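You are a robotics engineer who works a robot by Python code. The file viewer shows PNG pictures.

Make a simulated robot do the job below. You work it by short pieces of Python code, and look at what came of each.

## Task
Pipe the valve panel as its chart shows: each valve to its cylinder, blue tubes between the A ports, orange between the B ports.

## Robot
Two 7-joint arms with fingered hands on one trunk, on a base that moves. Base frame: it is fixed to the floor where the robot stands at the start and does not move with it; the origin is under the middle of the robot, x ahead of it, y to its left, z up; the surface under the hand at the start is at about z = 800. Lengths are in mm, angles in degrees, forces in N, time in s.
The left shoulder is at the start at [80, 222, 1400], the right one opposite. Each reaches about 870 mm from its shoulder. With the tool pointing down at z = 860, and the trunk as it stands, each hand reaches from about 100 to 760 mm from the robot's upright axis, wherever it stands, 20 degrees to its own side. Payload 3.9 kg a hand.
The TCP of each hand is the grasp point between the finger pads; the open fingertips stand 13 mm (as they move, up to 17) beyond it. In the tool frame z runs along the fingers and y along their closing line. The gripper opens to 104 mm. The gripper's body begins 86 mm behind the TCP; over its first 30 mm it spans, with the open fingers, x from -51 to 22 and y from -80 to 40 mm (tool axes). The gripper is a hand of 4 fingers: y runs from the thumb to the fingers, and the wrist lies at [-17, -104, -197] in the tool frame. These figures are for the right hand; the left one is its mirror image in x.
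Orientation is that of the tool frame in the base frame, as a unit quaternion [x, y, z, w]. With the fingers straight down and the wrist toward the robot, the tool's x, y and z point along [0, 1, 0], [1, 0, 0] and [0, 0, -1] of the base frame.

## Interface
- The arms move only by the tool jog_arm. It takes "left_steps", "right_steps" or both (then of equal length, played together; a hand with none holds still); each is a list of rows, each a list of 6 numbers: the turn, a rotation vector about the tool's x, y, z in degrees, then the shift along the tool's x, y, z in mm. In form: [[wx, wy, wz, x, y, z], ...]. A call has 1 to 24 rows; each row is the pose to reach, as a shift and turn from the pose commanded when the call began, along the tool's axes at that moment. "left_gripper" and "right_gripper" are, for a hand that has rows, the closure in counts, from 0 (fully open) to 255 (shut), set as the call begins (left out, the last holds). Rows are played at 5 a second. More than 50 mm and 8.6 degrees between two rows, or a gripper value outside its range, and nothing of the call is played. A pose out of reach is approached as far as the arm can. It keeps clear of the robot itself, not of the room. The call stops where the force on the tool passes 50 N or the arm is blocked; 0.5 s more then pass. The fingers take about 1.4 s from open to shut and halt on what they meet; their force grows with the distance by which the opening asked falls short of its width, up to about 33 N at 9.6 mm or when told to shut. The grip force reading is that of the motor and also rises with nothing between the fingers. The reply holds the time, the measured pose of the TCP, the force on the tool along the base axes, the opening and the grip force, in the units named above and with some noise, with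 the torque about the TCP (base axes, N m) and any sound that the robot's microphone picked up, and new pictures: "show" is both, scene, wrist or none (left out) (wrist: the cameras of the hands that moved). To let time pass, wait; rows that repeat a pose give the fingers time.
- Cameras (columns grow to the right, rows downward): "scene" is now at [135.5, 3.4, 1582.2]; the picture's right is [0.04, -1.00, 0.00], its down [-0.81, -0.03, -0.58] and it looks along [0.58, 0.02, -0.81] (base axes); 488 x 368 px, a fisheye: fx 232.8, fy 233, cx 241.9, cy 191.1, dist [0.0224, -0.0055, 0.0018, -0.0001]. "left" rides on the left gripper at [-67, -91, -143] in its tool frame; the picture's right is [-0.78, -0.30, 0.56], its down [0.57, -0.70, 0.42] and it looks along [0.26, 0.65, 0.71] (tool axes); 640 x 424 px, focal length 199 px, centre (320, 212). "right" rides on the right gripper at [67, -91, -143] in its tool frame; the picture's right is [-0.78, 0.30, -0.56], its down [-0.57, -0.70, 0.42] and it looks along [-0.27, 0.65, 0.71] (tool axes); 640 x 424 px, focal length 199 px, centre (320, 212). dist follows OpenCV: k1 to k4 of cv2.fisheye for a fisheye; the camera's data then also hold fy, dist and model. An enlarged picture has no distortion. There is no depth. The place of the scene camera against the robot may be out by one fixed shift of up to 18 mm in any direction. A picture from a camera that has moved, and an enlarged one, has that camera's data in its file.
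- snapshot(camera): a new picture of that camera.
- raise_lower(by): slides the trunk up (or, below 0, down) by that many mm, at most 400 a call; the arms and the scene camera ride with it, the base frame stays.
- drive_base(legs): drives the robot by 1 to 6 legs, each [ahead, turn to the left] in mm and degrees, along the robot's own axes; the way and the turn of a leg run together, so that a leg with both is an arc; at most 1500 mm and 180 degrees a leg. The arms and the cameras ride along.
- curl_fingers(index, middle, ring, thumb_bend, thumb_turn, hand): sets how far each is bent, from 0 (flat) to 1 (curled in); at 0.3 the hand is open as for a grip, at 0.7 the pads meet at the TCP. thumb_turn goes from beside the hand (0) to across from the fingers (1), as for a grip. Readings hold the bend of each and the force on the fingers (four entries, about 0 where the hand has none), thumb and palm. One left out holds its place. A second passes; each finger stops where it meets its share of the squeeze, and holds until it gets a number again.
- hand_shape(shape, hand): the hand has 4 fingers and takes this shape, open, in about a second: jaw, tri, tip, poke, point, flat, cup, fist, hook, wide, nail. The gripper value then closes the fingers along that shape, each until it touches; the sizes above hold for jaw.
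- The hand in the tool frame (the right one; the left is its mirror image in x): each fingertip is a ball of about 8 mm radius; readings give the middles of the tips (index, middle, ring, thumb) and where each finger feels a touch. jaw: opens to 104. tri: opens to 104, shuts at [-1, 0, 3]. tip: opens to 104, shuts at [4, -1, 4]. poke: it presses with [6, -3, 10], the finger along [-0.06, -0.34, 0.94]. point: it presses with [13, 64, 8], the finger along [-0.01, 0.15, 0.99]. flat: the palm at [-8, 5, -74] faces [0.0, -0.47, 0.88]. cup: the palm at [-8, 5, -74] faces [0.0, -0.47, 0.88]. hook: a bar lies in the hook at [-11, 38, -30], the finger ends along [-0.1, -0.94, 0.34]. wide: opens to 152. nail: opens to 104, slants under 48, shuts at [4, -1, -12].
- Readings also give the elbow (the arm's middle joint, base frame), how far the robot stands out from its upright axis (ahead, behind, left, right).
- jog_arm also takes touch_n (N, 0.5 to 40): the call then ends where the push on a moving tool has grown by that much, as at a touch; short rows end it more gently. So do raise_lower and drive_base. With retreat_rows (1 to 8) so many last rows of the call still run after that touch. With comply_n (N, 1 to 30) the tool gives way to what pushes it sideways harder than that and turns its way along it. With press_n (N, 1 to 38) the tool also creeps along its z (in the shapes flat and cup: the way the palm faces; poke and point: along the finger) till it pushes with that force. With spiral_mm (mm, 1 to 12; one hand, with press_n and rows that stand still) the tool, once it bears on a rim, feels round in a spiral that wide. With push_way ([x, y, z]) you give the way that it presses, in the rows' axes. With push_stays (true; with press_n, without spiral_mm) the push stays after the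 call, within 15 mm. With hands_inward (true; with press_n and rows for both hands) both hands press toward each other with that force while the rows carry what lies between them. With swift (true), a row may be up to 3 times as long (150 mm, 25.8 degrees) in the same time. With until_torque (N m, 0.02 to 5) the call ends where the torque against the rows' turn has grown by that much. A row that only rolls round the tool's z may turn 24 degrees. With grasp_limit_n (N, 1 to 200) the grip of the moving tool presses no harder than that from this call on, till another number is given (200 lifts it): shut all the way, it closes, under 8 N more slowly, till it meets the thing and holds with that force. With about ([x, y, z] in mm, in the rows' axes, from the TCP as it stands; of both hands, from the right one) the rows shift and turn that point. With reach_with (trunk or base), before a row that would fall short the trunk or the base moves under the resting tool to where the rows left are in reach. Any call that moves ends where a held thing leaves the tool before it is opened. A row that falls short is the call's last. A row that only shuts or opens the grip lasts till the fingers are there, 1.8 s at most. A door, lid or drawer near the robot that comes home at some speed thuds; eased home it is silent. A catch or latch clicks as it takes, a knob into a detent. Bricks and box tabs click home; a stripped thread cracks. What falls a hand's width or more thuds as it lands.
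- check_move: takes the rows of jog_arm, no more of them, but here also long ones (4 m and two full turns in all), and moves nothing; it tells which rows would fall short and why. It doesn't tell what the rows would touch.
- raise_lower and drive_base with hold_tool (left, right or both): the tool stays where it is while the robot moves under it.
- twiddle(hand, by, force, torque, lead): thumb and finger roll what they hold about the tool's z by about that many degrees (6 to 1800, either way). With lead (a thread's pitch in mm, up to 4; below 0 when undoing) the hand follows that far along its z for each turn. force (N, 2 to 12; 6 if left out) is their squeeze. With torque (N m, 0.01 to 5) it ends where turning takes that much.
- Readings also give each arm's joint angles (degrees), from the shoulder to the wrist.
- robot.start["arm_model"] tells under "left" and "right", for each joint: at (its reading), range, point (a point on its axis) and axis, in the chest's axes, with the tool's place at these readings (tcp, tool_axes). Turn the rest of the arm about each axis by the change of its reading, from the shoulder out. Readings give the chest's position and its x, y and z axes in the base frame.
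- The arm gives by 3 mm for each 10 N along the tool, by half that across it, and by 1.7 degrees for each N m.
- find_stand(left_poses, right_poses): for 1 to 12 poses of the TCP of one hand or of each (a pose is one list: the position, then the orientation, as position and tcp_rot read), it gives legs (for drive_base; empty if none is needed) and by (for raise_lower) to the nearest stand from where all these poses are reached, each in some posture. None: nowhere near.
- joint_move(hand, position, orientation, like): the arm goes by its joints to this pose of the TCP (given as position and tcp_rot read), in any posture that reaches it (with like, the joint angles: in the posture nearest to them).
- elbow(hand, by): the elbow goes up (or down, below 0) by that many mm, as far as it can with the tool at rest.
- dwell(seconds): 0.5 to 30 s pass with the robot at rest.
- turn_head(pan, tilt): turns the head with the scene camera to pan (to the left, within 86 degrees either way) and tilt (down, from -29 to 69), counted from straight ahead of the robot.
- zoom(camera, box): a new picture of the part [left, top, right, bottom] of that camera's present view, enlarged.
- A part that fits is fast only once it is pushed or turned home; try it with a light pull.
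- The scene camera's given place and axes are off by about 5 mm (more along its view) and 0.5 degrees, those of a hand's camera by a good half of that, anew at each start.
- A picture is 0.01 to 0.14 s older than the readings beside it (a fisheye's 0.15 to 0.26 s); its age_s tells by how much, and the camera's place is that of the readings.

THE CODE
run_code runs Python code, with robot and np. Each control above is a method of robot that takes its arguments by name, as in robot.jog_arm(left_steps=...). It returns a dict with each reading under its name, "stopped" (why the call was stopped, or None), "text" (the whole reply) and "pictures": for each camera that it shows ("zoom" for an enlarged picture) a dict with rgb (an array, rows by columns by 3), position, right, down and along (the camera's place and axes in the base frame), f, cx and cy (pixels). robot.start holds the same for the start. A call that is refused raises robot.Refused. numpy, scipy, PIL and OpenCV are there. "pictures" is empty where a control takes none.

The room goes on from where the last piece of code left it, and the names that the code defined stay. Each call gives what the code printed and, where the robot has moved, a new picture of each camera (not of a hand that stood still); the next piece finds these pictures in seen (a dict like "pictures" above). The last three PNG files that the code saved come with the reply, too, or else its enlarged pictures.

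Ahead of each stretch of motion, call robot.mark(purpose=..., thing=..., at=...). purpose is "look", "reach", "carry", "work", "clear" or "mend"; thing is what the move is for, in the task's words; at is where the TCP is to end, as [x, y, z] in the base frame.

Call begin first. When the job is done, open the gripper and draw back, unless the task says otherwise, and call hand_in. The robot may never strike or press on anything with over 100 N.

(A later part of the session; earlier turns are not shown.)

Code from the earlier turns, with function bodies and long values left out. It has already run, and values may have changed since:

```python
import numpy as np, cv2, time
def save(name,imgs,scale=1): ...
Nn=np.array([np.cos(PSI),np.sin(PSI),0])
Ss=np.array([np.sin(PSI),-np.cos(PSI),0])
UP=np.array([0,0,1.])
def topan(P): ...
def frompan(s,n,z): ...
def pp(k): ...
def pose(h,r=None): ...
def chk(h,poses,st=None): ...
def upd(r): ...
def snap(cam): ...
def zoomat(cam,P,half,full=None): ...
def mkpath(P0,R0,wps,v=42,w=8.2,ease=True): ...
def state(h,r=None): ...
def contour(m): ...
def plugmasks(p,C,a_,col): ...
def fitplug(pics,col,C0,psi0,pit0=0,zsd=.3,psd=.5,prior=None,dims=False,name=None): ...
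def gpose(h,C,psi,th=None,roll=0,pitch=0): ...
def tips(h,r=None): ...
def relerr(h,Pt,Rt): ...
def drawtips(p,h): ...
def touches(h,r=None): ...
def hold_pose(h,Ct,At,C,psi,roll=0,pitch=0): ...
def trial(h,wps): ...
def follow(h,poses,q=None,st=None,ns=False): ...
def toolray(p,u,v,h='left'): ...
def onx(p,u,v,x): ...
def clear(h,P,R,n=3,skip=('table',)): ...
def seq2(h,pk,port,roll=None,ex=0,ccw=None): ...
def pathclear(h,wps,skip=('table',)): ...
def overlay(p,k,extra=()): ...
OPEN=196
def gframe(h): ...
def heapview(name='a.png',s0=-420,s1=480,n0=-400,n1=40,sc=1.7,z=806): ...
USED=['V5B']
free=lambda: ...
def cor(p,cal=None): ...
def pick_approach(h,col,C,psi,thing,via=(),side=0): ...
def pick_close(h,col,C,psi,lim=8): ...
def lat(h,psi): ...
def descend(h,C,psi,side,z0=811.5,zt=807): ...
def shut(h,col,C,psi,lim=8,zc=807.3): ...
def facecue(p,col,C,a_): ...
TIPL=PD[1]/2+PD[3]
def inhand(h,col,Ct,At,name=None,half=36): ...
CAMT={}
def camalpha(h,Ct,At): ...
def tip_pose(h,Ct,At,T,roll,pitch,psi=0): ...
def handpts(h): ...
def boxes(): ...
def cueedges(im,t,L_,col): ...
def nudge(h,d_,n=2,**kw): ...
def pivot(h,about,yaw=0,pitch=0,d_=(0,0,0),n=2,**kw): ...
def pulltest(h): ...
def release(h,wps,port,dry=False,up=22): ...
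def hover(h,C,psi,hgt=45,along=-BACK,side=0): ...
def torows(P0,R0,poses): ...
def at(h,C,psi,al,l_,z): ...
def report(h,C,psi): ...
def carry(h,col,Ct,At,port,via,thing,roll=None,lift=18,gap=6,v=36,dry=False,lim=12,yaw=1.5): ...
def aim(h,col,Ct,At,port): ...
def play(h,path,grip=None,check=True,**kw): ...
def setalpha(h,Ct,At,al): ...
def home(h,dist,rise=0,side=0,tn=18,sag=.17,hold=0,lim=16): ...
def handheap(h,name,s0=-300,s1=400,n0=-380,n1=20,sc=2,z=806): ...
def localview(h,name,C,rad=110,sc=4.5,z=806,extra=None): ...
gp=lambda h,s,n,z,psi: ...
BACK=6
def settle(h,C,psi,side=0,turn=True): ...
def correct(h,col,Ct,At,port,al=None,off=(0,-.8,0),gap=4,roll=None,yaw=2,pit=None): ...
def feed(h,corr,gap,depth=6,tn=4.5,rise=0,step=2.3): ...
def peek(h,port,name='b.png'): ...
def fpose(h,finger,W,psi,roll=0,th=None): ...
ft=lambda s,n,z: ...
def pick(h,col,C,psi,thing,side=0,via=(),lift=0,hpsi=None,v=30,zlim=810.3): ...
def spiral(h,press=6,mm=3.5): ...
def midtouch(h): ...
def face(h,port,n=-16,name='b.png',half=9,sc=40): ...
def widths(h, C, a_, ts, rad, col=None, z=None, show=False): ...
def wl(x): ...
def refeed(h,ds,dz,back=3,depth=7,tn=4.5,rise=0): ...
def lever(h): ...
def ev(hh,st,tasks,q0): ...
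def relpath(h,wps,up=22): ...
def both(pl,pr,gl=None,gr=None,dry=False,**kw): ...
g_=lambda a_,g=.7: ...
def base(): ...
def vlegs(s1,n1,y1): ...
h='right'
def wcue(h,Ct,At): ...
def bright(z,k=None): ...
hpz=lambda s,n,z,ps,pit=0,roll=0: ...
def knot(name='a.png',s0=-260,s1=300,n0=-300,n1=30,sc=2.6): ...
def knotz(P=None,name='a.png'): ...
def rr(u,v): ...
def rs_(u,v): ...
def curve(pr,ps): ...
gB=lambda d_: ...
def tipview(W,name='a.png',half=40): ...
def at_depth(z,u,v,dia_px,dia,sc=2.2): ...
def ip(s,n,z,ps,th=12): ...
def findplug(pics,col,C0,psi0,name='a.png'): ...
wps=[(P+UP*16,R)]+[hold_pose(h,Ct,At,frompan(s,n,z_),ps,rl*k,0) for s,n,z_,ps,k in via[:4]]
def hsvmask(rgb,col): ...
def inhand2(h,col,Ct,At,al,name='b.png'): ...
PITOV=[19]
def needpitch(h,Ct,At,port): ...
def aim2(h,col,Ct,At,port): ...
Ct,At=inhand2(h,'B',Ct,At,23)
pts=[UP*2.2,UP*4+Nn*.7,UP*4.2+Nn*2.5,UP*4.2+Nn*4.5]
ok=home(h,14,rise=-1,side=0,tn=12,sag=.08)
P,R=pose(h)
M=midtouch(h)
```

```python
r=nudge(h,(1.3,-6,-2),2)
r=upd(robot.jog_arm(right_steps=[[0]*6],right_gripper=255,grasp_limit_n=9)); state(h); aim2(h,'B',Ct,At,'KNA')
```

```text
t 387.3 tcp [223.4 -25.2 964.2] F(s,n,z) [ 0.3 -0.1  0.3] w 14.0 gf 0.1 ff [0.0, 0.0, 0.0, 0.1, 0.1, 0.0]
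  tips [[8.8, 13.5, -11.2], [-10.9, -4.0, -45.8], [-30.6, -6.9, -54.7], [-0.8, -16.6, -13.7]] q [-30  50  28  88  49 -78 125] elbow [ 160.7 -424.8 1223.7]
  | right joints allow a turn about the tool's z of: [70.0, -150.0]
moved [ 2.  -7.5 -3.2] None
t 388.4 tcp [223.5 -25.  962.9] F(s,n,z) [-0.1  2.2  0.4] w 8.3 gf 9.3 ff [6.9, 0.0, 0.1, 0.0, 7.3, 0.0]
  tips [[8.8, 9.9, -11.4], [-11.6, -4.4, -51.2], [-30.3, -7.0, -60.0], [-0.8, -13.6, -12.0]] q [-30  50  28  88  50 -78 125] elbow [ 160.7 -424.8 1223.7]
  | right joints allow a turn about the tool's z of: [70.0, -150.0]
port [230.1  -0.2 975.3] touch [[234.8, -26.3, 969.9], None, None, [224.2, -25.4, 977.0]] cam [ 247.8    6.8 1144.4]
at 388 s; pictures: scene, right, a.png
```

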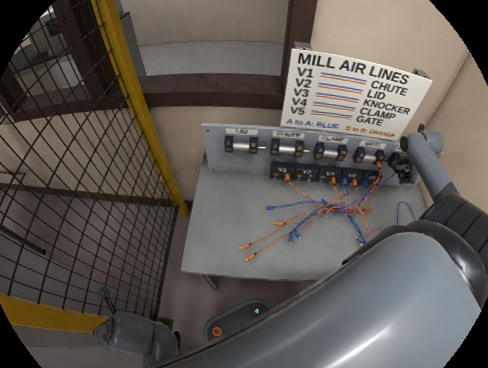

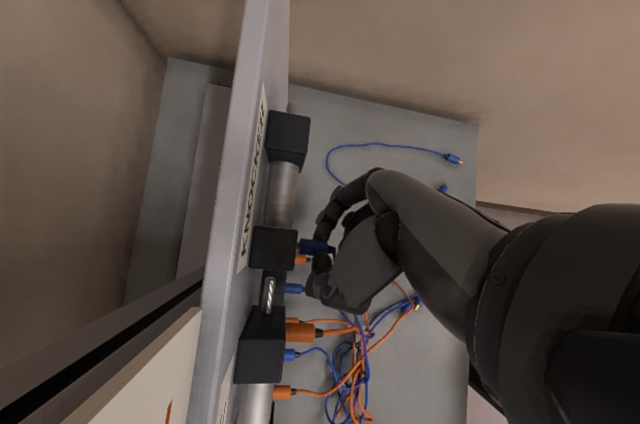

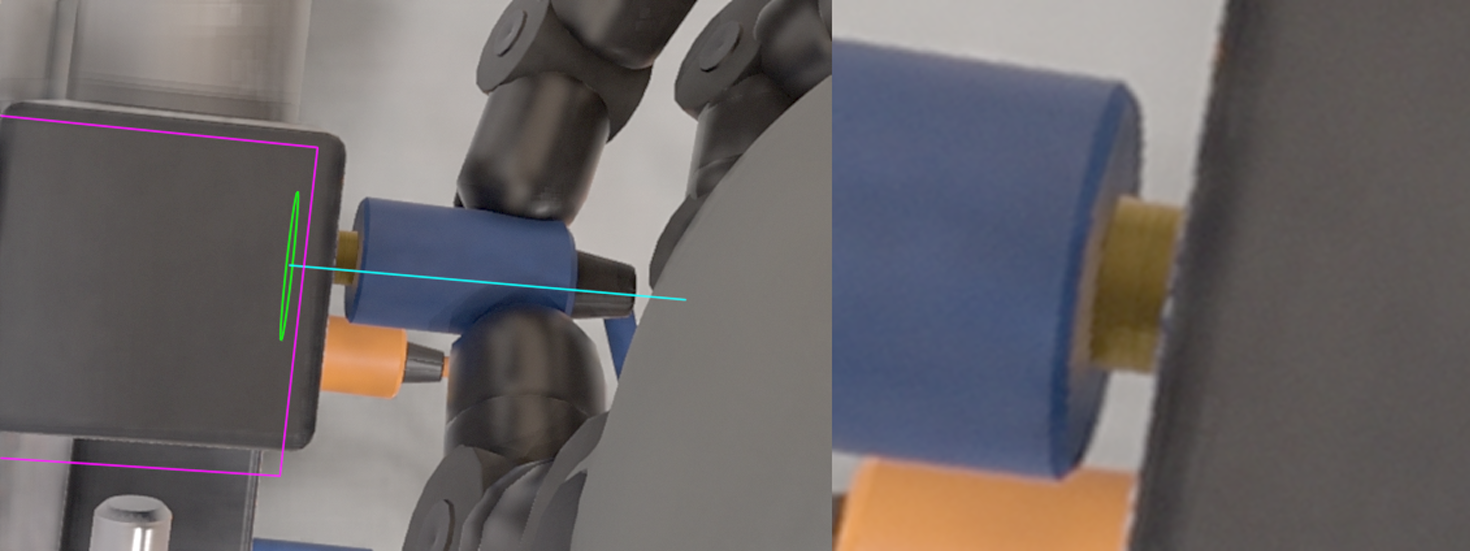

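```python
robot.mark(purpose='work',thing='blue plug into KNOCKER A',at=(pp('KNA')-Nn*17-UP*10).tolist())
ok=home(h,17,rise=1.0,side=0,tn=19,sag=.06,lim=18); print(ok); lever(h); aim2(h,'B',Ct,At,'KNA')
```

```text
t 390.5 tcp [224.7 -15.5 966.2] F(s,n,z) [ -0.2 -15.5  -1. ] w 6.2 gf 18.6 ff [16.4, 0.1, 0.0, 0.0, 14.1, 0.0]
  tips [[8.8, 9.9, -11.4], [-10.7, -1.8, -56.7], [-29.4, -4.4, -64.4], [-3.2, -10.9, -14.8]] q [-28  51  27  85  50 -78 125] elbow [ 160.  -412.4 1226.6]
  | right joints allow a turn about the tool's z of: [60.0, -150.0]
  | heard: snap
moved [1.2 9.5 3.3] turn [-0.3  0.2 -0.6] [[235.1, -16.3, 971.4], None, None, [224.1, -21.0, 978.8]]
True
F [ -0.2 -15.5  -1. ] T [0.1, 0.0, -0.15] acts at (ds,dz) from tcp 10.0 6.0
port [230.1  -0.2 975.3] touch [[235.1, -16.3, 971.4], None, None, [224.1, -21.0, 978.8]] cam [ 250.4   18.8 1147.7]
at 391 s; pictures: scene, right, a.png
```

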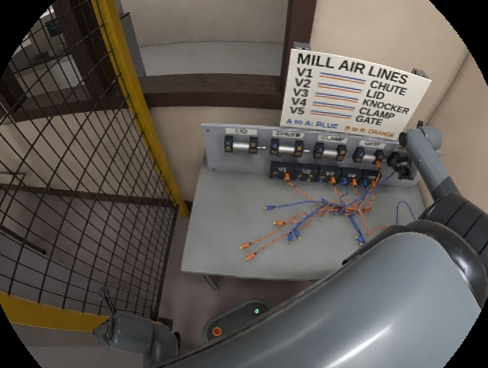

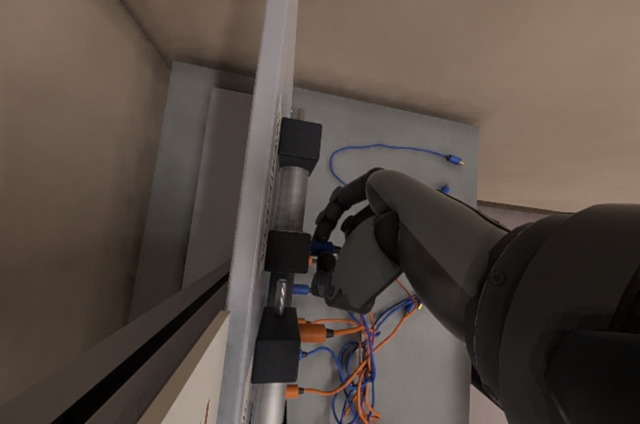

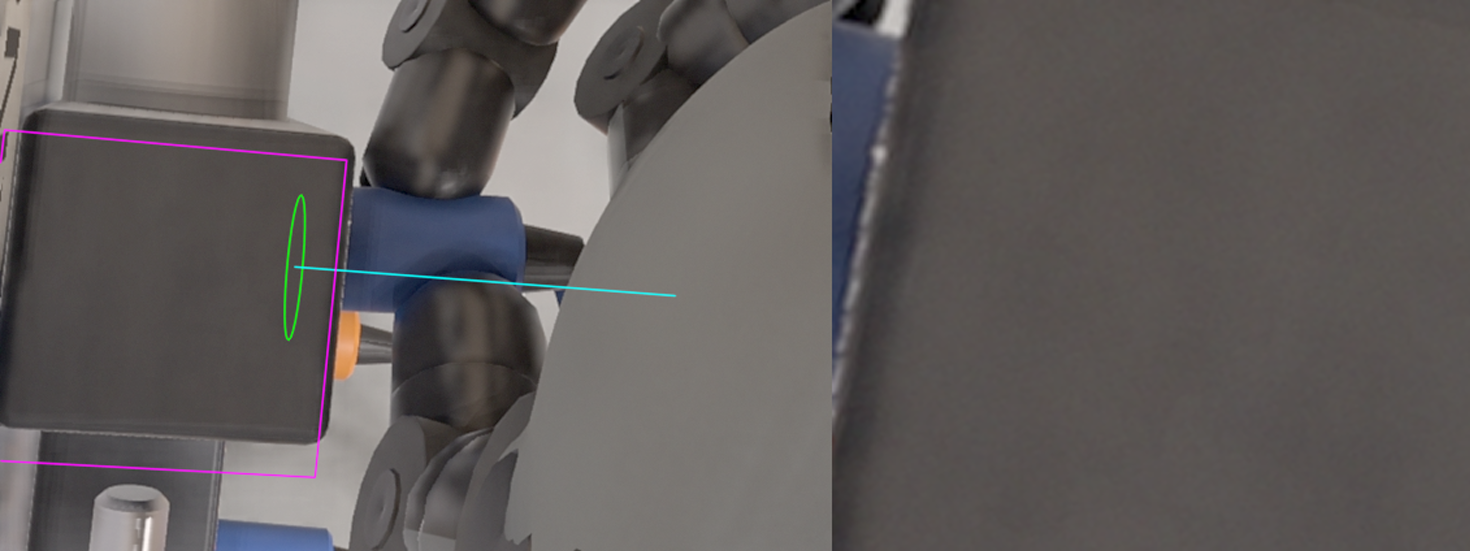

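```python
ok=pulltest(h); print(ok)
if ok: USED.append('KNA')
PITOV[0]=None; TH=24
knot('b.png',-380,260,-340,20,2.3)
```

```text
pull: F [ 1.7  1.1 -0.9] moved [-0.5 -2.1  0.5] []
True
at 391 s; pictures: scene, b.png
```

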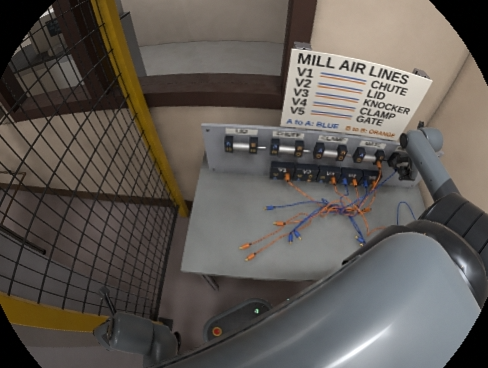

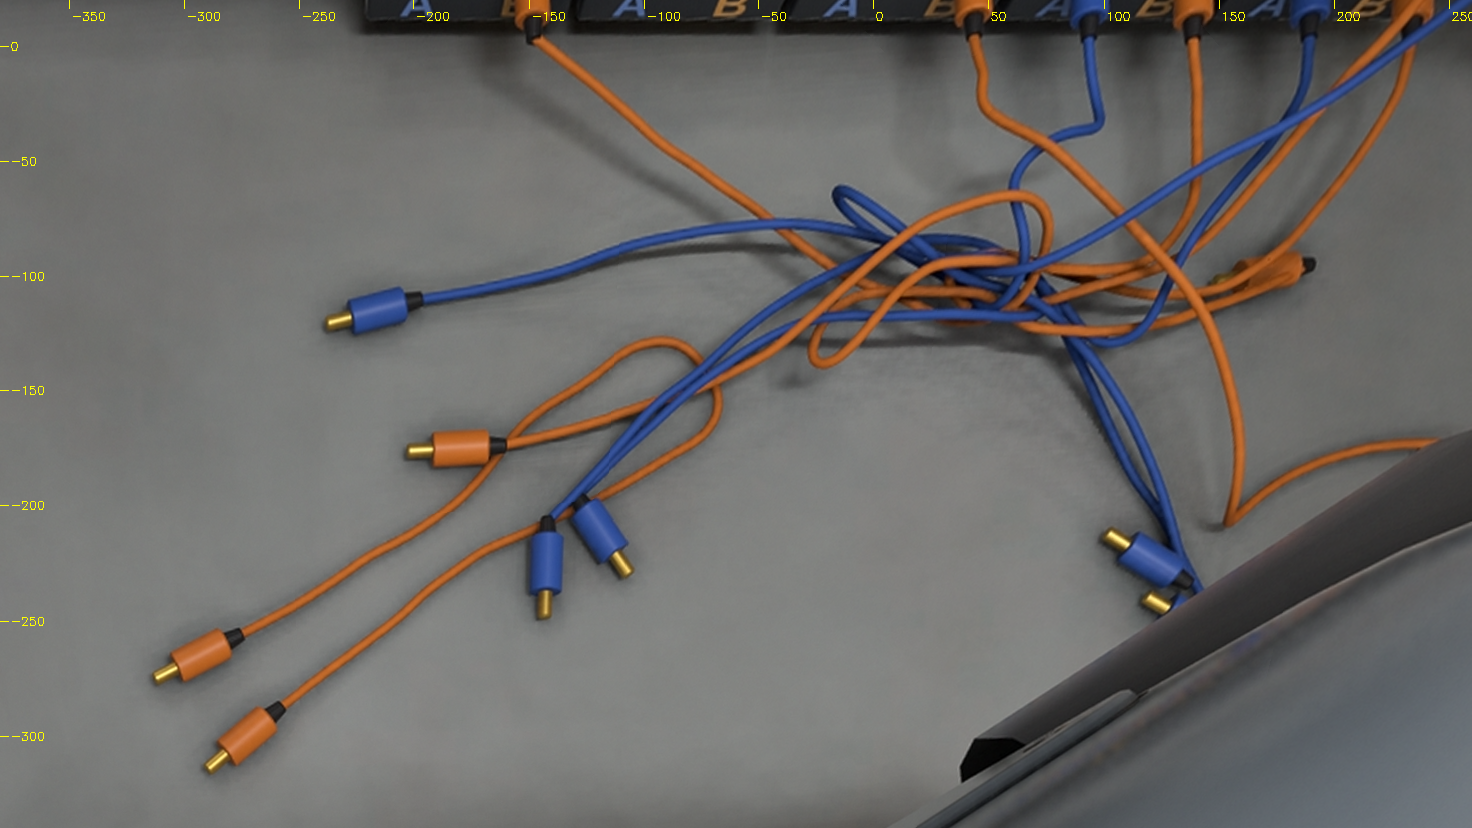

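```python
import inspect
print(USED, TH, OPEN, PITOV)
print(base())
```

```text
['V5B', 'V4B', 'V5A', 'V4A', 'GAB', 'V3B', 'V1B', 'KNA'] 24 196 [None]
(np.float64(-234.62774425556847), np.float64(-638.611681225911), np.float64(32.887115621697745))
at 391 s; pictures: none, as the robot has not moved
```

```python
state('right')
heapview('a.png')
fs=snap('scene'); save('b.png',[fs],2.5)
```

```text
t 391.3 tcp [224.2 -17.5 966.7] F(s,n,z) [ 1.7  1.1 -0.9] w 5.9 gf 17.9 ff [18.3, 0.0, 0.1, 0.0, 13.8, 0.0]
  tips [[8.8, 9.9, -11.4], [-10.7, -1.8, -56.7], [-29.2, -3.9, -64.1], [-1.1, -12.1, -13.5]] q [-29  51  28  87  50 -78 124] elbow [ 161.  -419.4 1227.7]
  | right joints allow a turn about the tool's z of: [70.0, -150.0]
at 391 s; pictures: a.png, b.png
```

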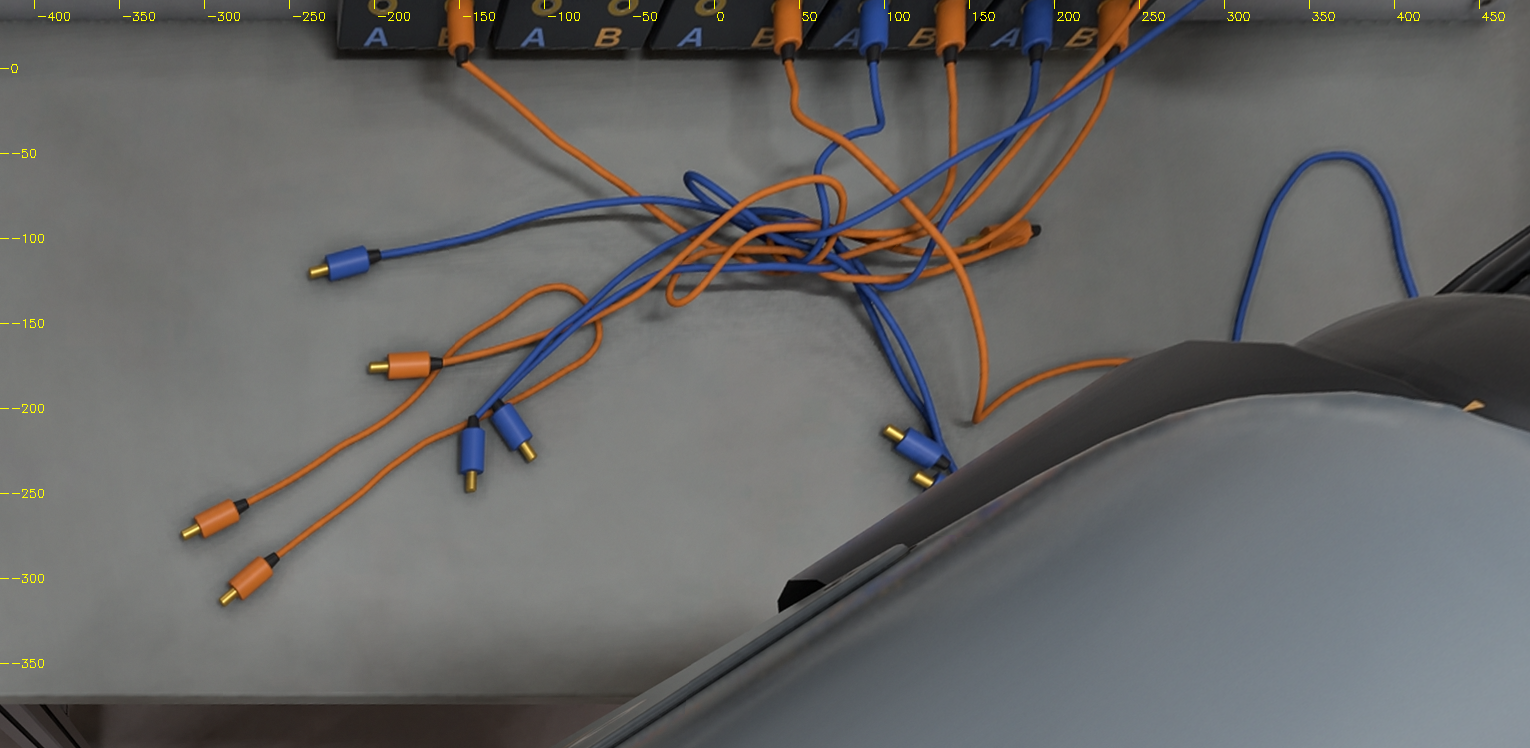

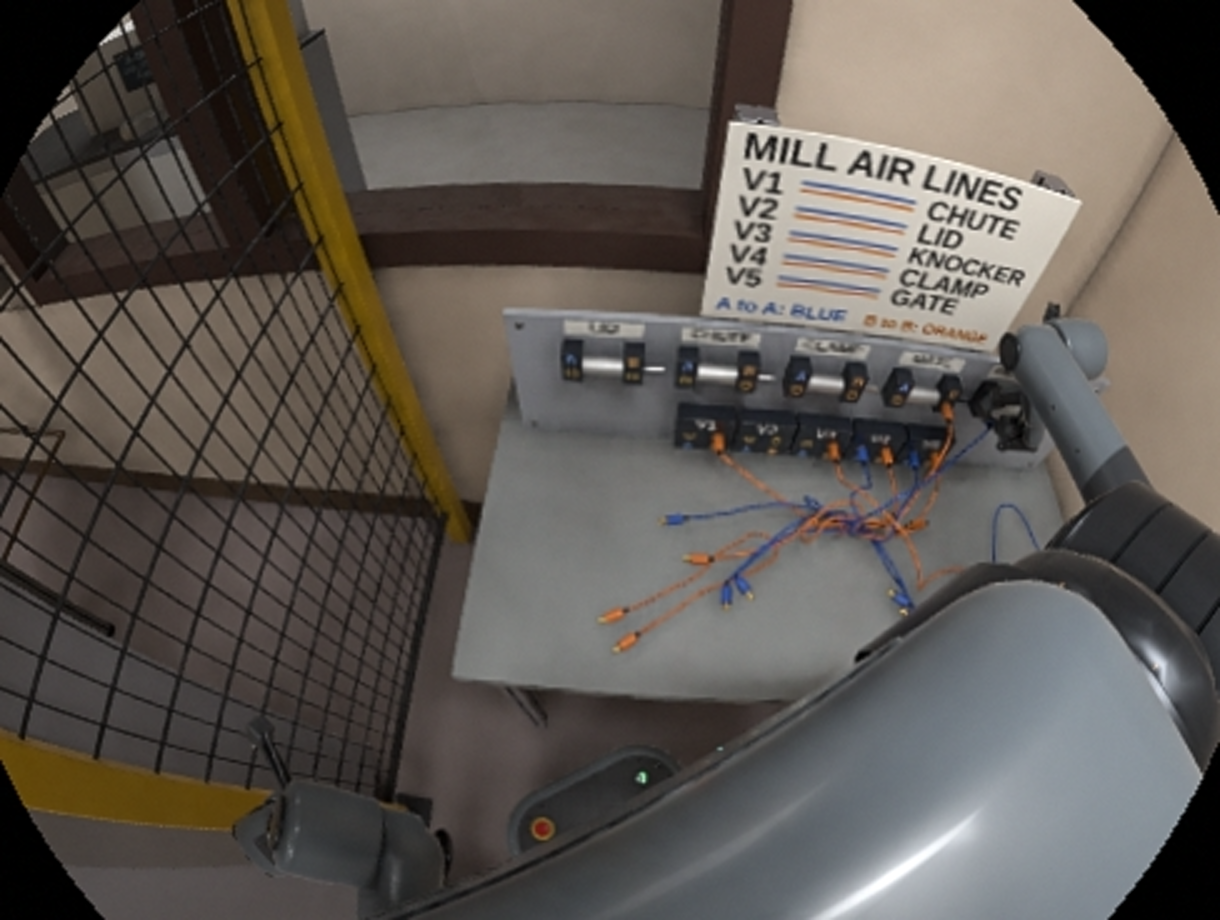

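```python
h='right'
C,psi=findplug([zoomat('scene',frompan(-216,-115,807),30)],'blue',frompan(-216,-115,807),105)
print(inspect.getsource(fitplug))
wps=[gp(h,130,-135,965,18),gp(h,-20,-160,930,55),hover(h,C,psi,hgt=45)]
print(release(h,wps,'KNOCKER A',dry=True))
print([topan(w[0]) for w in wps])
```

```text
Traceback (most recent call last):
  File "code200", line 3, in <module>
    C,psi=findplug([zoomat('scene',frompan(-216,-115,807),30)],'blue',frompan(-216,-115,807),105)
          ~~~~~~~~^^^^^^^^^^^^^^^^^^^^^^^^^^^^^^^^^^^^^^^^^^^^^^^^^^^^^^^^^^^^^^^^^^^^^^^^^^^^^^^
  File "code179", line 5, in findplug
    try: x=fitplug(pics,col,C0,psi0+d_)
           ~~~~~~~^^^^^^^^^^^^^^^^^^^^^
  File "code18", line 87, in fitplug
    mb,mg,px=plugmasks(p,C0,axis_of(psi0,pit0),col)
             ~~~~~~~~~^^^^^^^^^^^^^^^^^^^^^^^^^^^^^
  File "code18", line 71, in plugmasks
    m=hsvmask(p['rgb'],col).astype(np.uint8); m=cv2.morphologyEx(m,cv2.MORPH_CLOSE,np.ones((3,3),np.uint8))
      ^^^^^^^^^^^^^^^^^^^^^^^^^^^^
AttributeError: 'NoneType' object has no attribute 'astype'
at 391 s; pictures: 1560_zoom.png
```

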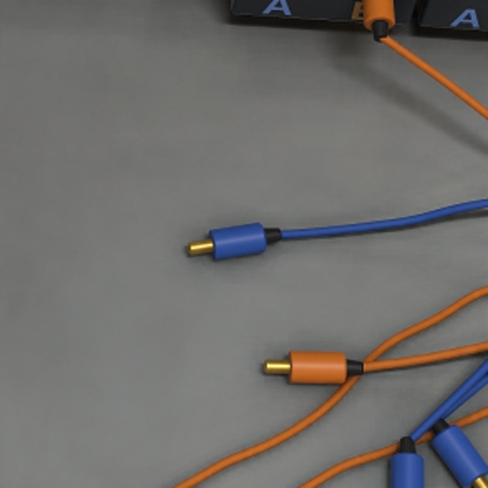

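```python
h='right'
C,psi=findplug([zoomat('scene',frompan(-216,-115,807),30)],'B',frompan(-216,-115,807),105)
wps=[gp(h,130,-135,965,18),gp(h,-30,-150,930,58),hover(h,C,psi,hgt=45,side=-1.5)]
print(release(h,wps,'KNOCKER A',dry=True))
print([topan(w[0]) for w in wps])
for k,(p,r_) in handpts(h).items():
    P,R=at(h,C,psi,-6,-1.5,809); print(k,topan(P+R@p).round(0),r_)
```

```text
plug [-216.3 -115.3  807. ] 104.8 10.6
clear (44.4, 'thip', 'plugKNA') 19
ok
[array([ 130.8, -133.9,  951.7]), array([ -30.1, -148.6,  916.7]), array([-205.8, -132.5,  838.7])]
cam [-218. -196.  968.] 14
brk [-193. -193.  958.] 9
wrist [-118. -204.  978.] 58
flange [-134. -178.  939.] 45
palm [-160. -127.  889.] 30
thb [-184. -153.  875.] 22
thip [-204. -149.  813.] 11
ixmcp [-194.  -71.  859.] 13
ixpip [-209.  -70.  826.] 10
ring [-167.  -81.  808.] 10
rmcp [-147.  -76.  843.] 13
at 391 s; pictures: scene, a.png
```

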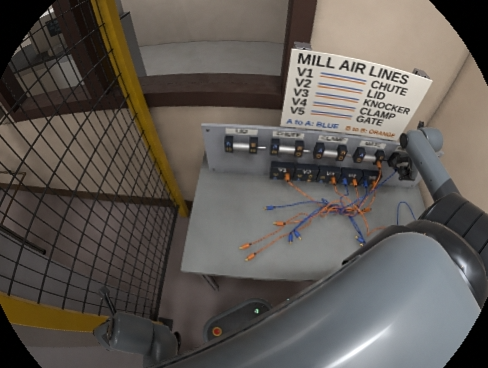

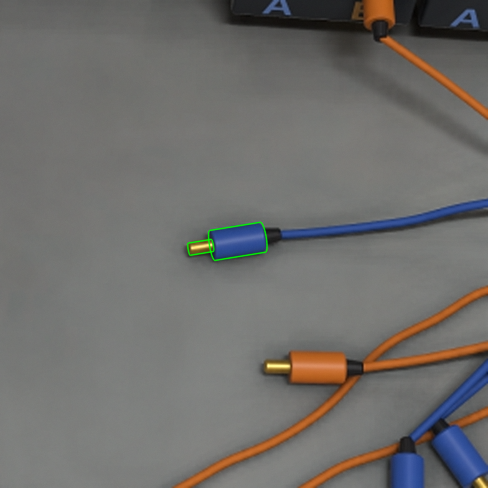

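```python
h='right'
wps=[gp(h,130,-135,965,18),gp(h,-30,-150,930,58)]
P,R=pose(h); vc=R@(CAMT[h]['position']-gframe(h)[1]); u_=-R[:,2]; u_=u_-Nn*(u_@Nn); u_/=np.linalg.norm(u_); up=22
full=[(P,R)]+mkpath(P,R,[(P+u_*up*.7-Nn*9,R),(P+u_*up*1.4-Nn*42,R)]+wps+[hover(h,C,psi,hgt=48,side=-1.5),at(h,C,psi,-BACK,-3.5,836),at(h,C,psi,-BACK,-1.5,825)])
print(len(full),chk(h,full))
robot.mark(purpose='clear',thing='plug in KNOCKER A',at=full[5][0].tolist())
r=play(h,full[:6],grip=OPEN,check=False)
if not r['stopped']:
    robot.mark(purpose='reach',thing='free plug of the blue KNOCKER A tube',at=C.tolist())
    r=play(h,full[6:],grip=OPEN,check=False)
state(h)
C,psi=findplug([zoomat(h,C,40)],'B',C,psi); report(h,C,psi)
save('b.png',[zoomat('scene',pp('KNA'),25)])
```

```text
20 ok
t 397.1 tcp [-211.2 -114.8  808.9] F(s,n,z) [-0.1 -0.4 -0.4] w 24.0 gf 0.0 ff [0.1, 0.0, 0.0, 0.0, 0.0, 0.0]
  tips [[8.7, 18.2, -12.1], [-11.1, -3.2, -45.9], [-29.9, -6.3, -54.3], [0.2, -21.4, -13.4]] q [-15  47 -36  94 -13 -27 107] elbow [ 107.5 -392.2 1171.8]
  | right joints allow a turn about the tool's z of: [170.0, -340.0]
plug [-217.7 -114.9  807. ] 106.8 28.1
tips z [821.9 823. ] lat [ 17.6 -22.7] along [-9.  -5.1] None [0.1, 0.0, 0.0, 0.0, 0.0, 0.0]
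at 397 s; pictures: scene, right, a.png, b.png
```

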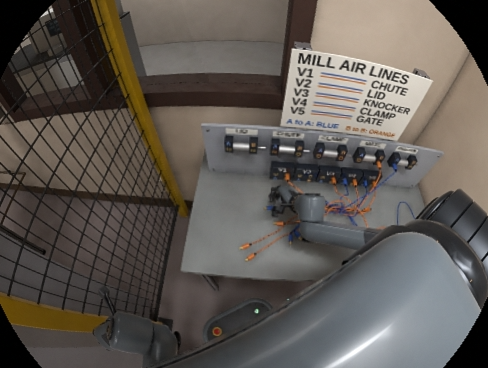

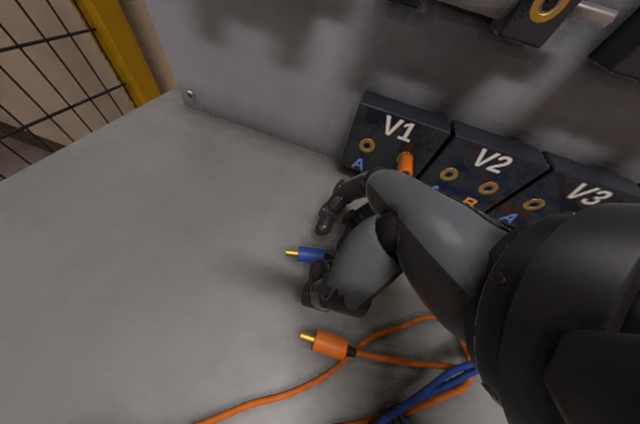

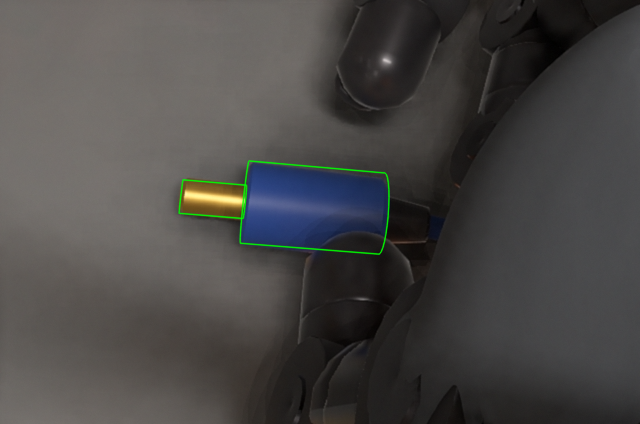

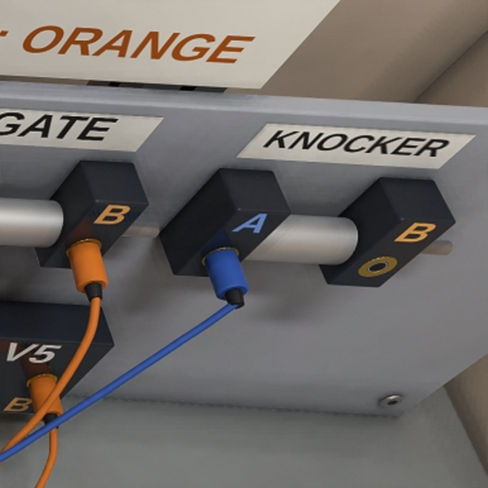

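```python
z=settle(h,C,psi,side=-1.5)
print(z)
if z<810.3:
    Ct,At,C,psi=shut(h,'B',C,psi)
```

```text
STOPPED: stopped in row 6 (right hand): the force on the tool changed by as much as was asked; the commanded pose now lies on the row's line, as far along as the tool got
tips z [808.6 807.9] lat [ 20.  -18.5] along [-6.5 -3.6] [[-215.3, -93.7, 799.9], None, None, [-207.4, -127.0, 799.5]] [0.5, 0.0, 0.0, 0.0, 0.6, 0.0]
808.23986414272
t 400.1 tcp [-214.7 -114.9  795. ] F(s,n,z) [-0.8 -0.7  3. ] w 8.4 gf 7.4 ff [6.5, 0.0, 0.0, 0.0, 9.3, 0.0]
  tips [[8.1, 7.3, -11.8], [-10.4, -2.8, -48.4], [-31.0, -6.8, -56.7], [-0.2, -15.0, -14.0]] q [-14  46 -37  91 -14 -26 106] elbow [ 100.3 -389.9 1166. ]
  | right joints allow a turn about the tool's z of: [170.0, -330.0]
[[-214.9, -110.7, 807.9], None, None, [-210.3, -122.3, 806.0]]
plug [-217.3 -116.8  807.3] 107.2 31.2
[  7.2  -2.8 -10.1] [0.871, -0.281, 0.402]
at 400 s; pictures: scene, right, b.png
```

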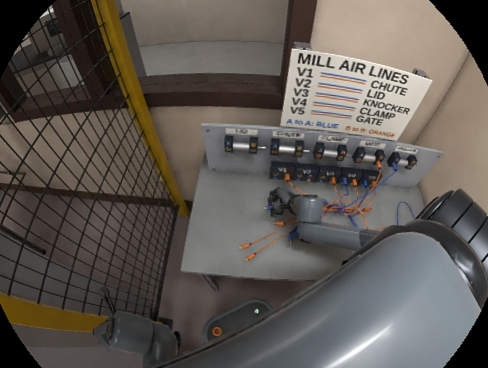

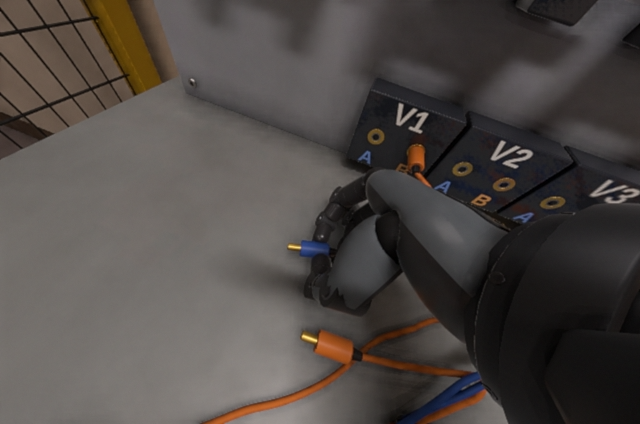

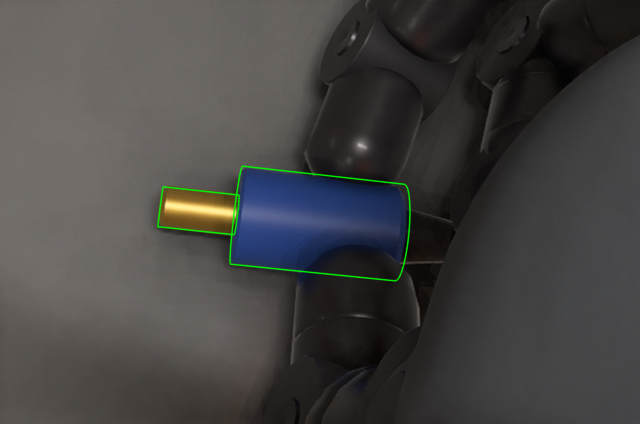

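```python
via=[(-190,-125,868,85,.2),(-110,-105,888,42,.6),(-45,-75,872,8,1)]
r=carry(h,'B',Ct,At,'V3A',via,'blue plug to V3 port A',lim=10,gap=7,yaw=0)
if r is not None and not r['stopped']:
    Ct,At=aim(h,'B',Ct,At,'V3A'); wcue(h,Ct,At)
```

```text
pitch 0.1 rows 16 clear (6.9, 'ixpip', 'plugV3B') seated [(-11.1, 'ixpip', 'plugV3B'), (-1.5, 'cam', 'board'), (0.8, 'thip', 'valves')]
t 403.8 tcp [-26.9 -30.5 840.5] F(s,n,z) [ 0.9 -4.1 -0.9] w 4.9 gf 10.5 ff [10.0, 0.0, 0.0, 0.1, 10.1, 0.0]
  tips [[7.3, 8.3, -11.5], [-9.6, -1.9, -57.5], [-29.8, -4.8, -64.0], [-0.3, -13.7, -13.3]] q [-14  30   0  93  17 -77 150] elbow [  59.4 -416.7 1132.1]
  | right joints allow a turn about the tool's z of: [110.0, -80.0]
inhand: C [-22.  -23.8 852.6] psi 1.6 pit 1.4 cost 38.5 tip [-22.7  -1.1 853.2] Ct [10.5 -4.4 -9.3] d 0.60 alpha 4.4 (was 4.2) pinch at -7.2
port [-21.   0. 855.] touch [[-17.2, -30.3, 849.4], None, None, [-28.4, -31.7, 855.7]]
width cue: body z 851.1 pin z 851.9 cam [ -10.    -1.9 1021.4] level alpha 3.4 midtouch [-22.8 -31.  852.5]
at 404 s; pictures: scene, right, a.png
```

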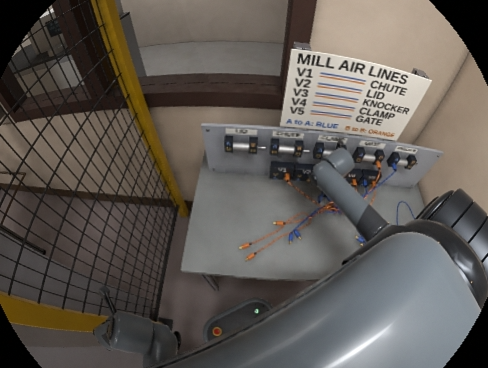

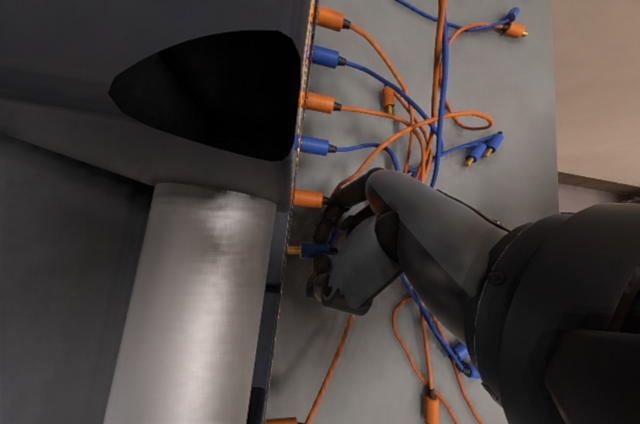

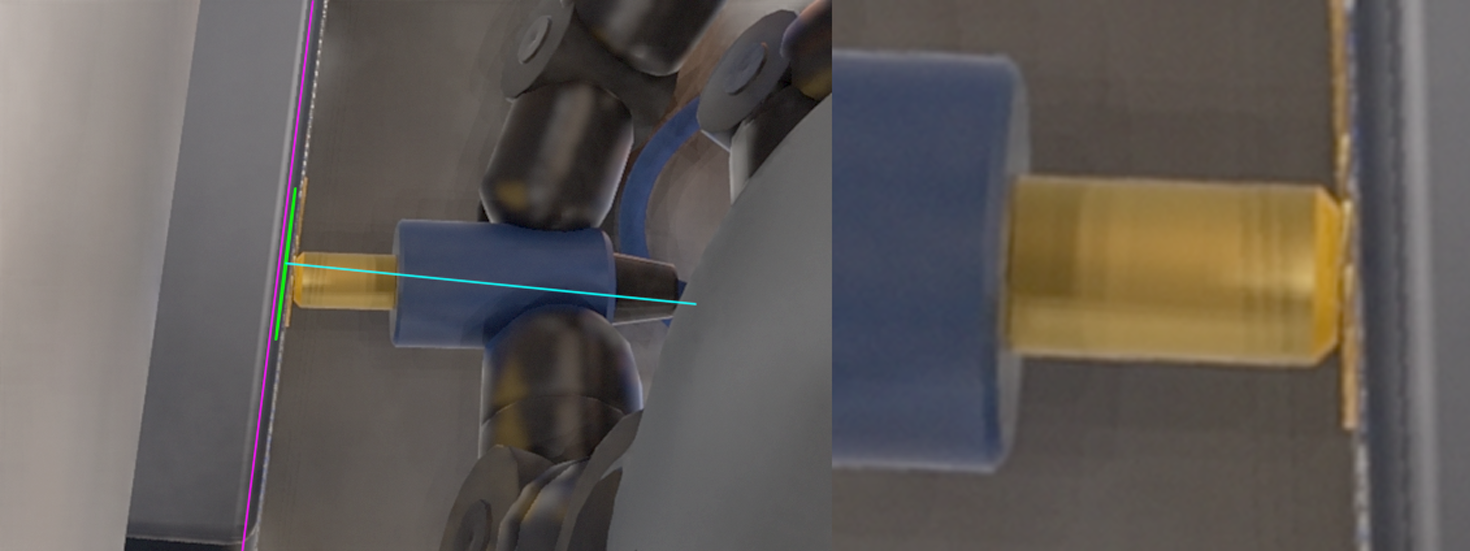

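```python
P,R=pose(h)
for k,(p,r_) in handpts(h).items(): print(k,topan(P+R@p).round(0),r_)
B=boxes(); print({k:np.round(v).tolist() for k,v in B.items()})
z=zoomat(h,frompan(10,-35,850),60); save('a.png',[g_(z['rgb'],.6)],2)
lever(h)
```

```text
cam [ -13.   -1. 1029.] 14
brk [ -21.  -25. 1022.] 9
wrist [ -40.  -94. 1054.] 58
flange [ -33.  -87. 1006.] 45
palm [ -6. -76. 936.] 30
thb [-29. -45. 931.] 22
thip [-50. -27. 872.] 11
ixmcp [ 36. -58. 879.] 13
ixpip [ 25. -45. 847.] 10
ring [ -3. -82. 843.] 10
rmcp [  13. -102.  874.] 13
{'board': [-460, 460, 27, 40, 800, 1050], 'chart': [-210, 210, 37, 60, 1050, 1330], 'valves': [-224, 224, 0, 30, 822, 899], 'table': [-495, 495, -372, 60, 700, 800], 'wall': [515, 600, -2000, 500, 0, 2000], 'LIA': [-384.0, -356.0, 0.0, 30.0, 958.0, 1011.0], 'LIAbar': [-370.0, -290.0, 2.0, 30.0, 970.0, 1000.0], 'LIArod': [-290.0, -242.0, 12.0, 20.0, 981.0, 989.0], 'LIB': [-304.0, -276.0, 0.0, 30.0, 958.0, 1011.0], 'CHA': [-234.0, -206.0, 0.0, 30.0, 958.0, 1011.0], 'CHAbar': [-220.0, -140.0, 2.0, 30.0, 970.0, 1000.0], 'CHArod': [-140.0, -92.0, 12.0, 20.0, 981.0, 989.0], 'CHB': [-154.0, -126.0, 0.0, 30.0, 958.0, 1011.0], 'CLA': [-84.0, -56.0, 0.0, 30.0, 958.0, 1011.0], 'CLAbar': [-70.0, 10.0, 2.0, 30.0, 970.0, 1000.0], 'CLArod': [10.0, 58.0, 12.0, 20.0, 981.0, 989.0], 'CLB': [-4.0, 24.0, 0.0, 30.0, 958.0, 1011.0], 'GAA': [66.0, 94.0, 0.0, 30.0, 958.0, 1011.0], 'GAAbar': [80.0, 160.0, 2.0, 30.0, 970.0, 1000.0], 'GAArod': [160.0, 208.0, 12.0, 20.0, 981.0, 989.0], 'GAB': [146.0, 174.0, 0.0, 30.0, 958.0, 1011.0], 'KNA': [216.0, 244.0, 0.0, 30.0, 958.0, 1011.0], 'KNAbar': [230.0, 310.0, 2.0, 30.0, 970.0, 1000.0], 'KNArod': [310.0, 358.0, 12.0, 20.0, 981.0, 989.0], 'KNB': [296.0, 324.0, 0.0, 30.0, 958.0, 1011.0], 'plugV5B': [195.0, 207.0, -30.0, 0.0,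 849.0, 861.0], 'plugV4B': [105.0, 117.0, -30.0, 0.0, 849.0, 861.0], 'plugV5A': [153.0, 165.0, -30.0, 0.0, 849.0, 861.0], 'plugV4A': [63.0, 75.0, -30.0, 0.0, 849.0, 861.0], 'plugGAB': [154.0, 166.0, -30.0, 0.0, 969.0, 981.0], 'plugV3B': [15.0, 27.0, -30.0, 0.0, 849.0, 861.0], 'plugV1B': [-165.0, -153.0, -30.0, 0.0, 849.0, 861.0], 'plugKNA': [224.0, 236.0, -30.0, 0.0, 969.0, 981.0]}
F [ 0.9 -4.1 -0.9] T [0.06, 0.04, -0.25] acts at (ds,dz) from tcp 60.0 14.0
at 404 s; pictures: a.png
```

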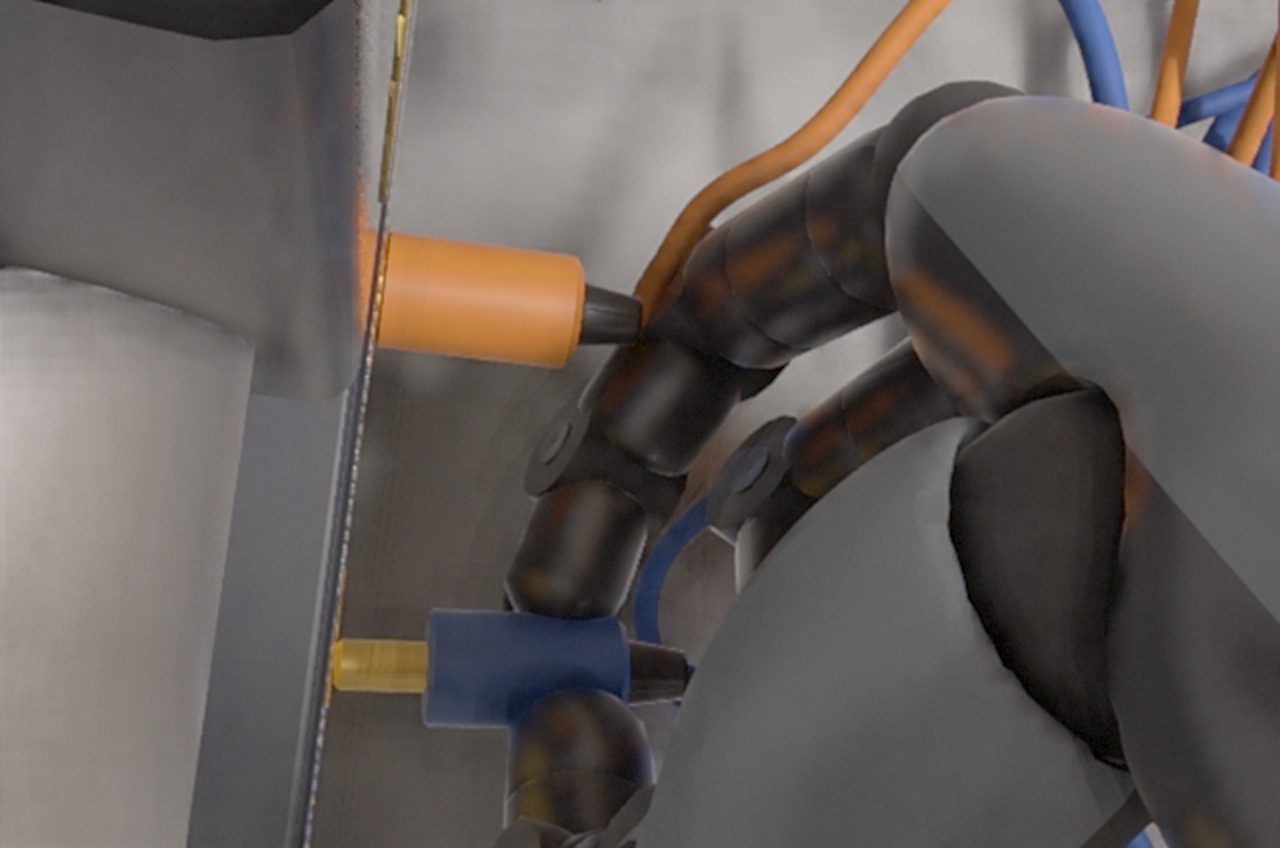

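```python
def handpts(h):
    pts={'cam':((-71.5,-96,-149),14),'brk':((-45,-92,-150),9),'wrist':((17,-104,-197),58),'flange':((17,-75,-157),45),'palm':((10,-20,-105),30),'thb':((-5,-45,-80),22),'thip':((1,-36,-16),11),'thmid':((-1,-42,-40),12),'ixmcp':((-12,38,-68),13),'ixpip':((-12,42,-32),10),'ixdip':((-10,25,-16),9),'ixmid':((-11,34,-24),9.5),'ring':((34,33,-32),10),'rmcp':((38,35,-72),13)}
    sg=np.array([1 if h=='left' else -1,1,1]); return {k:(np.array(p)*sg,r_) for k,(p,r_) in pts.items()}
def clear2(h,P,R,n=4,skip=('table',)):
    out=[x for x in clear(h,P,R,99,skip) if not x[2].startswith('plug')]
    for k,(p,r_) in handpts(h).items():
        w=topan(P+R@p)
        for u in USED:
            q=topan(pp(u)); rad=np.hypot(w[0]-q[0],w[2]-q[2])
            d1=np.hypot(max(rad-7,0),max(-24-w[1],0)); d2=np.hypot(max(rad-3,0),max(-32-w[1],0))
            out.append((round(float(min(d1,d2)-r_),1),k,u))
    return sorted(out)[:n]
def seated(h,Ct,At,port,roll,pit,yaw=0,depth=10.8):
    P_,R_=hold_pose(h,Ct,At,pp(port),yaw,roll,pit); piv=P_+R_@(Ct-At*7)
    return P_+(pp(port)-Nn*(TIPL+7-depth)-piv),R_
print('now',clear2(h,*pose(h)))
for roll in(4,0,-4,-8,-12):
    for pit in(0,4,8):
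        ps=seated(h,Ct,At,'V3A',roll,pit); print(roll,pit,clear2(h,*ps,n=3),chk(h,[ps]))
```

```text
now [(2.7, 'ixmid', 'V3B'), (4.1, 'ixpip', 'V3B'), (5.9, 'cam', 'CLB'), (9.1, 'ixdip', 'V3B')]
4 0 [(-5.8, 'cam', 'CLA'), (-3.1, 'ixmid', 'V3B'), (-2.4, 'cam', 'board')] ok
4 4 [(-3.8, 'cam', 'CLA'), (-3.1, 'ixmid', 'V3B'), (-1.2, 'ixdip', 'V3B')] ok
4 8 [(-3.8, 'ixmid', 'V3B'), (-1.3, 'ixdip', 'V3B'), (-0.2, 'cam', 'CLA')] ok
0 0 [(-2.4, 'cam', 'CLA'), (-2.4, 'cam', 'board'), (-1.7, 'ixmid', 'V3B')] ok
0 4 [(-1.7, 'cam', 'CLA'), (-1.5, 'ixmid', 'V3B'), (-0.8, 'ixdip', 'V3B')] ok
0 8 [(-1.4, 'ixmid', 'V3B'), (-0.8, 'ixdip', 'V3B'), (0.7, 'cam', 'CLA')] ok
-4 0 [(-2.4, 'cam', 'board'), (0.2, 'ixdip', 'V3B'), (0.3, 'ixmid', 'V3B')] ok
-4 4 [(0.0, 'ixdip', 'V3B'), (0.3, 'ixmid', 'V3B'), (3.4, 'thip', 'valves')] ok
-4 8 [(-0.0, 'ixdip', 'V3B'), (0.4, 'ixmid', 'V3B'), (3.6, 'thip', 'valves')] ok
-8 0 [(-4.6, 'cam', 'CHB'), (-2.4, 'cam', 'board'), (-0.4, 'cam', 'CHArod')] ok
-8 4 [(-4.6, 'cam', 'CHB'), (1.1, 'ixdip', 'V3B'), (2.4, 'ixmid', 'V3B')] ok
-8 8 [(-3.1, 'cam', 'CHB'), (1.0, 'ixdip', 'V3B'), (2.4, 'ixmid', 'V3B')] ok
-12 0 [(-14.6, 'cam', 'CHB'), (-7.5, 'cam', 'CHArod'), (-2.4, 'cam', 'board')] ok
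-12 4 [(-14.6, 'cam', 'CHB'), (-3.2, 'cam', 'CHArod'), (-0.6, 'cam', 'CHAbar')] ok
-12 8 [(-9.5, 'cam', 'CHB'), (0.9, 'cam', 'CHAbar'), (2.3, 'ixdip', 'V3B')] ok
at 404 s; pictures: scene
```

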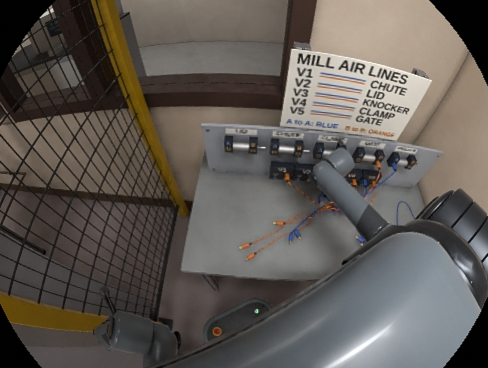

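```python
Q=pp('V3A'); RL,PT=-6,8
wps=[tip_pose(h,Ct,At,Q-Nn*11+UP*0,20,4,0),tip_pose(h,Ct,At,Q-Nn*13+UP*1,4,8,0),tip_pose(h,Ct,At,Q+Ss*.8-Nn*6.5+UP*1,RL,PT,0)]
path=mkpath(*pose(h),wps,v=14,w=7)
print([clear2(h,*p,n=1)[0] for p in path],chk(h,path))
robot.mark(purpose='mend',thing='blue plug to V3 port A, finger clear of the neighbour plug',at=path[-1][0].tolist())
r=play(h,path); state(h)
Ct,At=aim(h,'B',Ct,At,'V3A'); wcue(h,Ct,At)
```

```text
[(6.7, 'ixmid', 'V3B'), (10.5, 'ixmid', 'V3B'), (10.8, 'ixdip', 'V3B'), (11.0, 'ixdip', 'V3B'), (8.6, 'ixdip', 'V3B'), (6.7, 'ixdip', 'V3B')] ok
t 405.7 tcp [-15.4 -33.7 840.4] F(s,n,z) [-0.4  0.5 -0.2] w 4.8 gf 5.0 ff [6.7, 0.0, 0.0, 0.0, 6.9, 0.0]
  tips [[7.3, 8.3, -11.5], [-11.0, -3.3, -54.8], [-30.4, -5.2, -63.2], [-1.1, -15.3, -13.3]] q [ -6  17  -6  78 -27 -87 162] elbow [ -16.6 -416.5 1102.4]
  | right joints allow a turn about the tool's z of: [160.0, -200.0]
inhand: C [-19.5 -22.8 856.9] psi 17.6 pit 13.2 cost 53.7 tip [-26.2  -1.8 862.1] Ct [16.3 -7.8 -9. ] d 2.15 alpha 15.4 (was 4.3) pinch at -13.9
port [-21.   0. 855.] touch [[-12.6, -35.5, 852.8], None, None, [-25.4, -37.3, 851.1]]
width cue: body z 833.3 pin z 882.1 cam [-102.6  -25.4 1004.3] level alpha -4.9 midtouch [-19.  -36.4 852. ]
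at 407 s; pictures: scene, right, a.png
```

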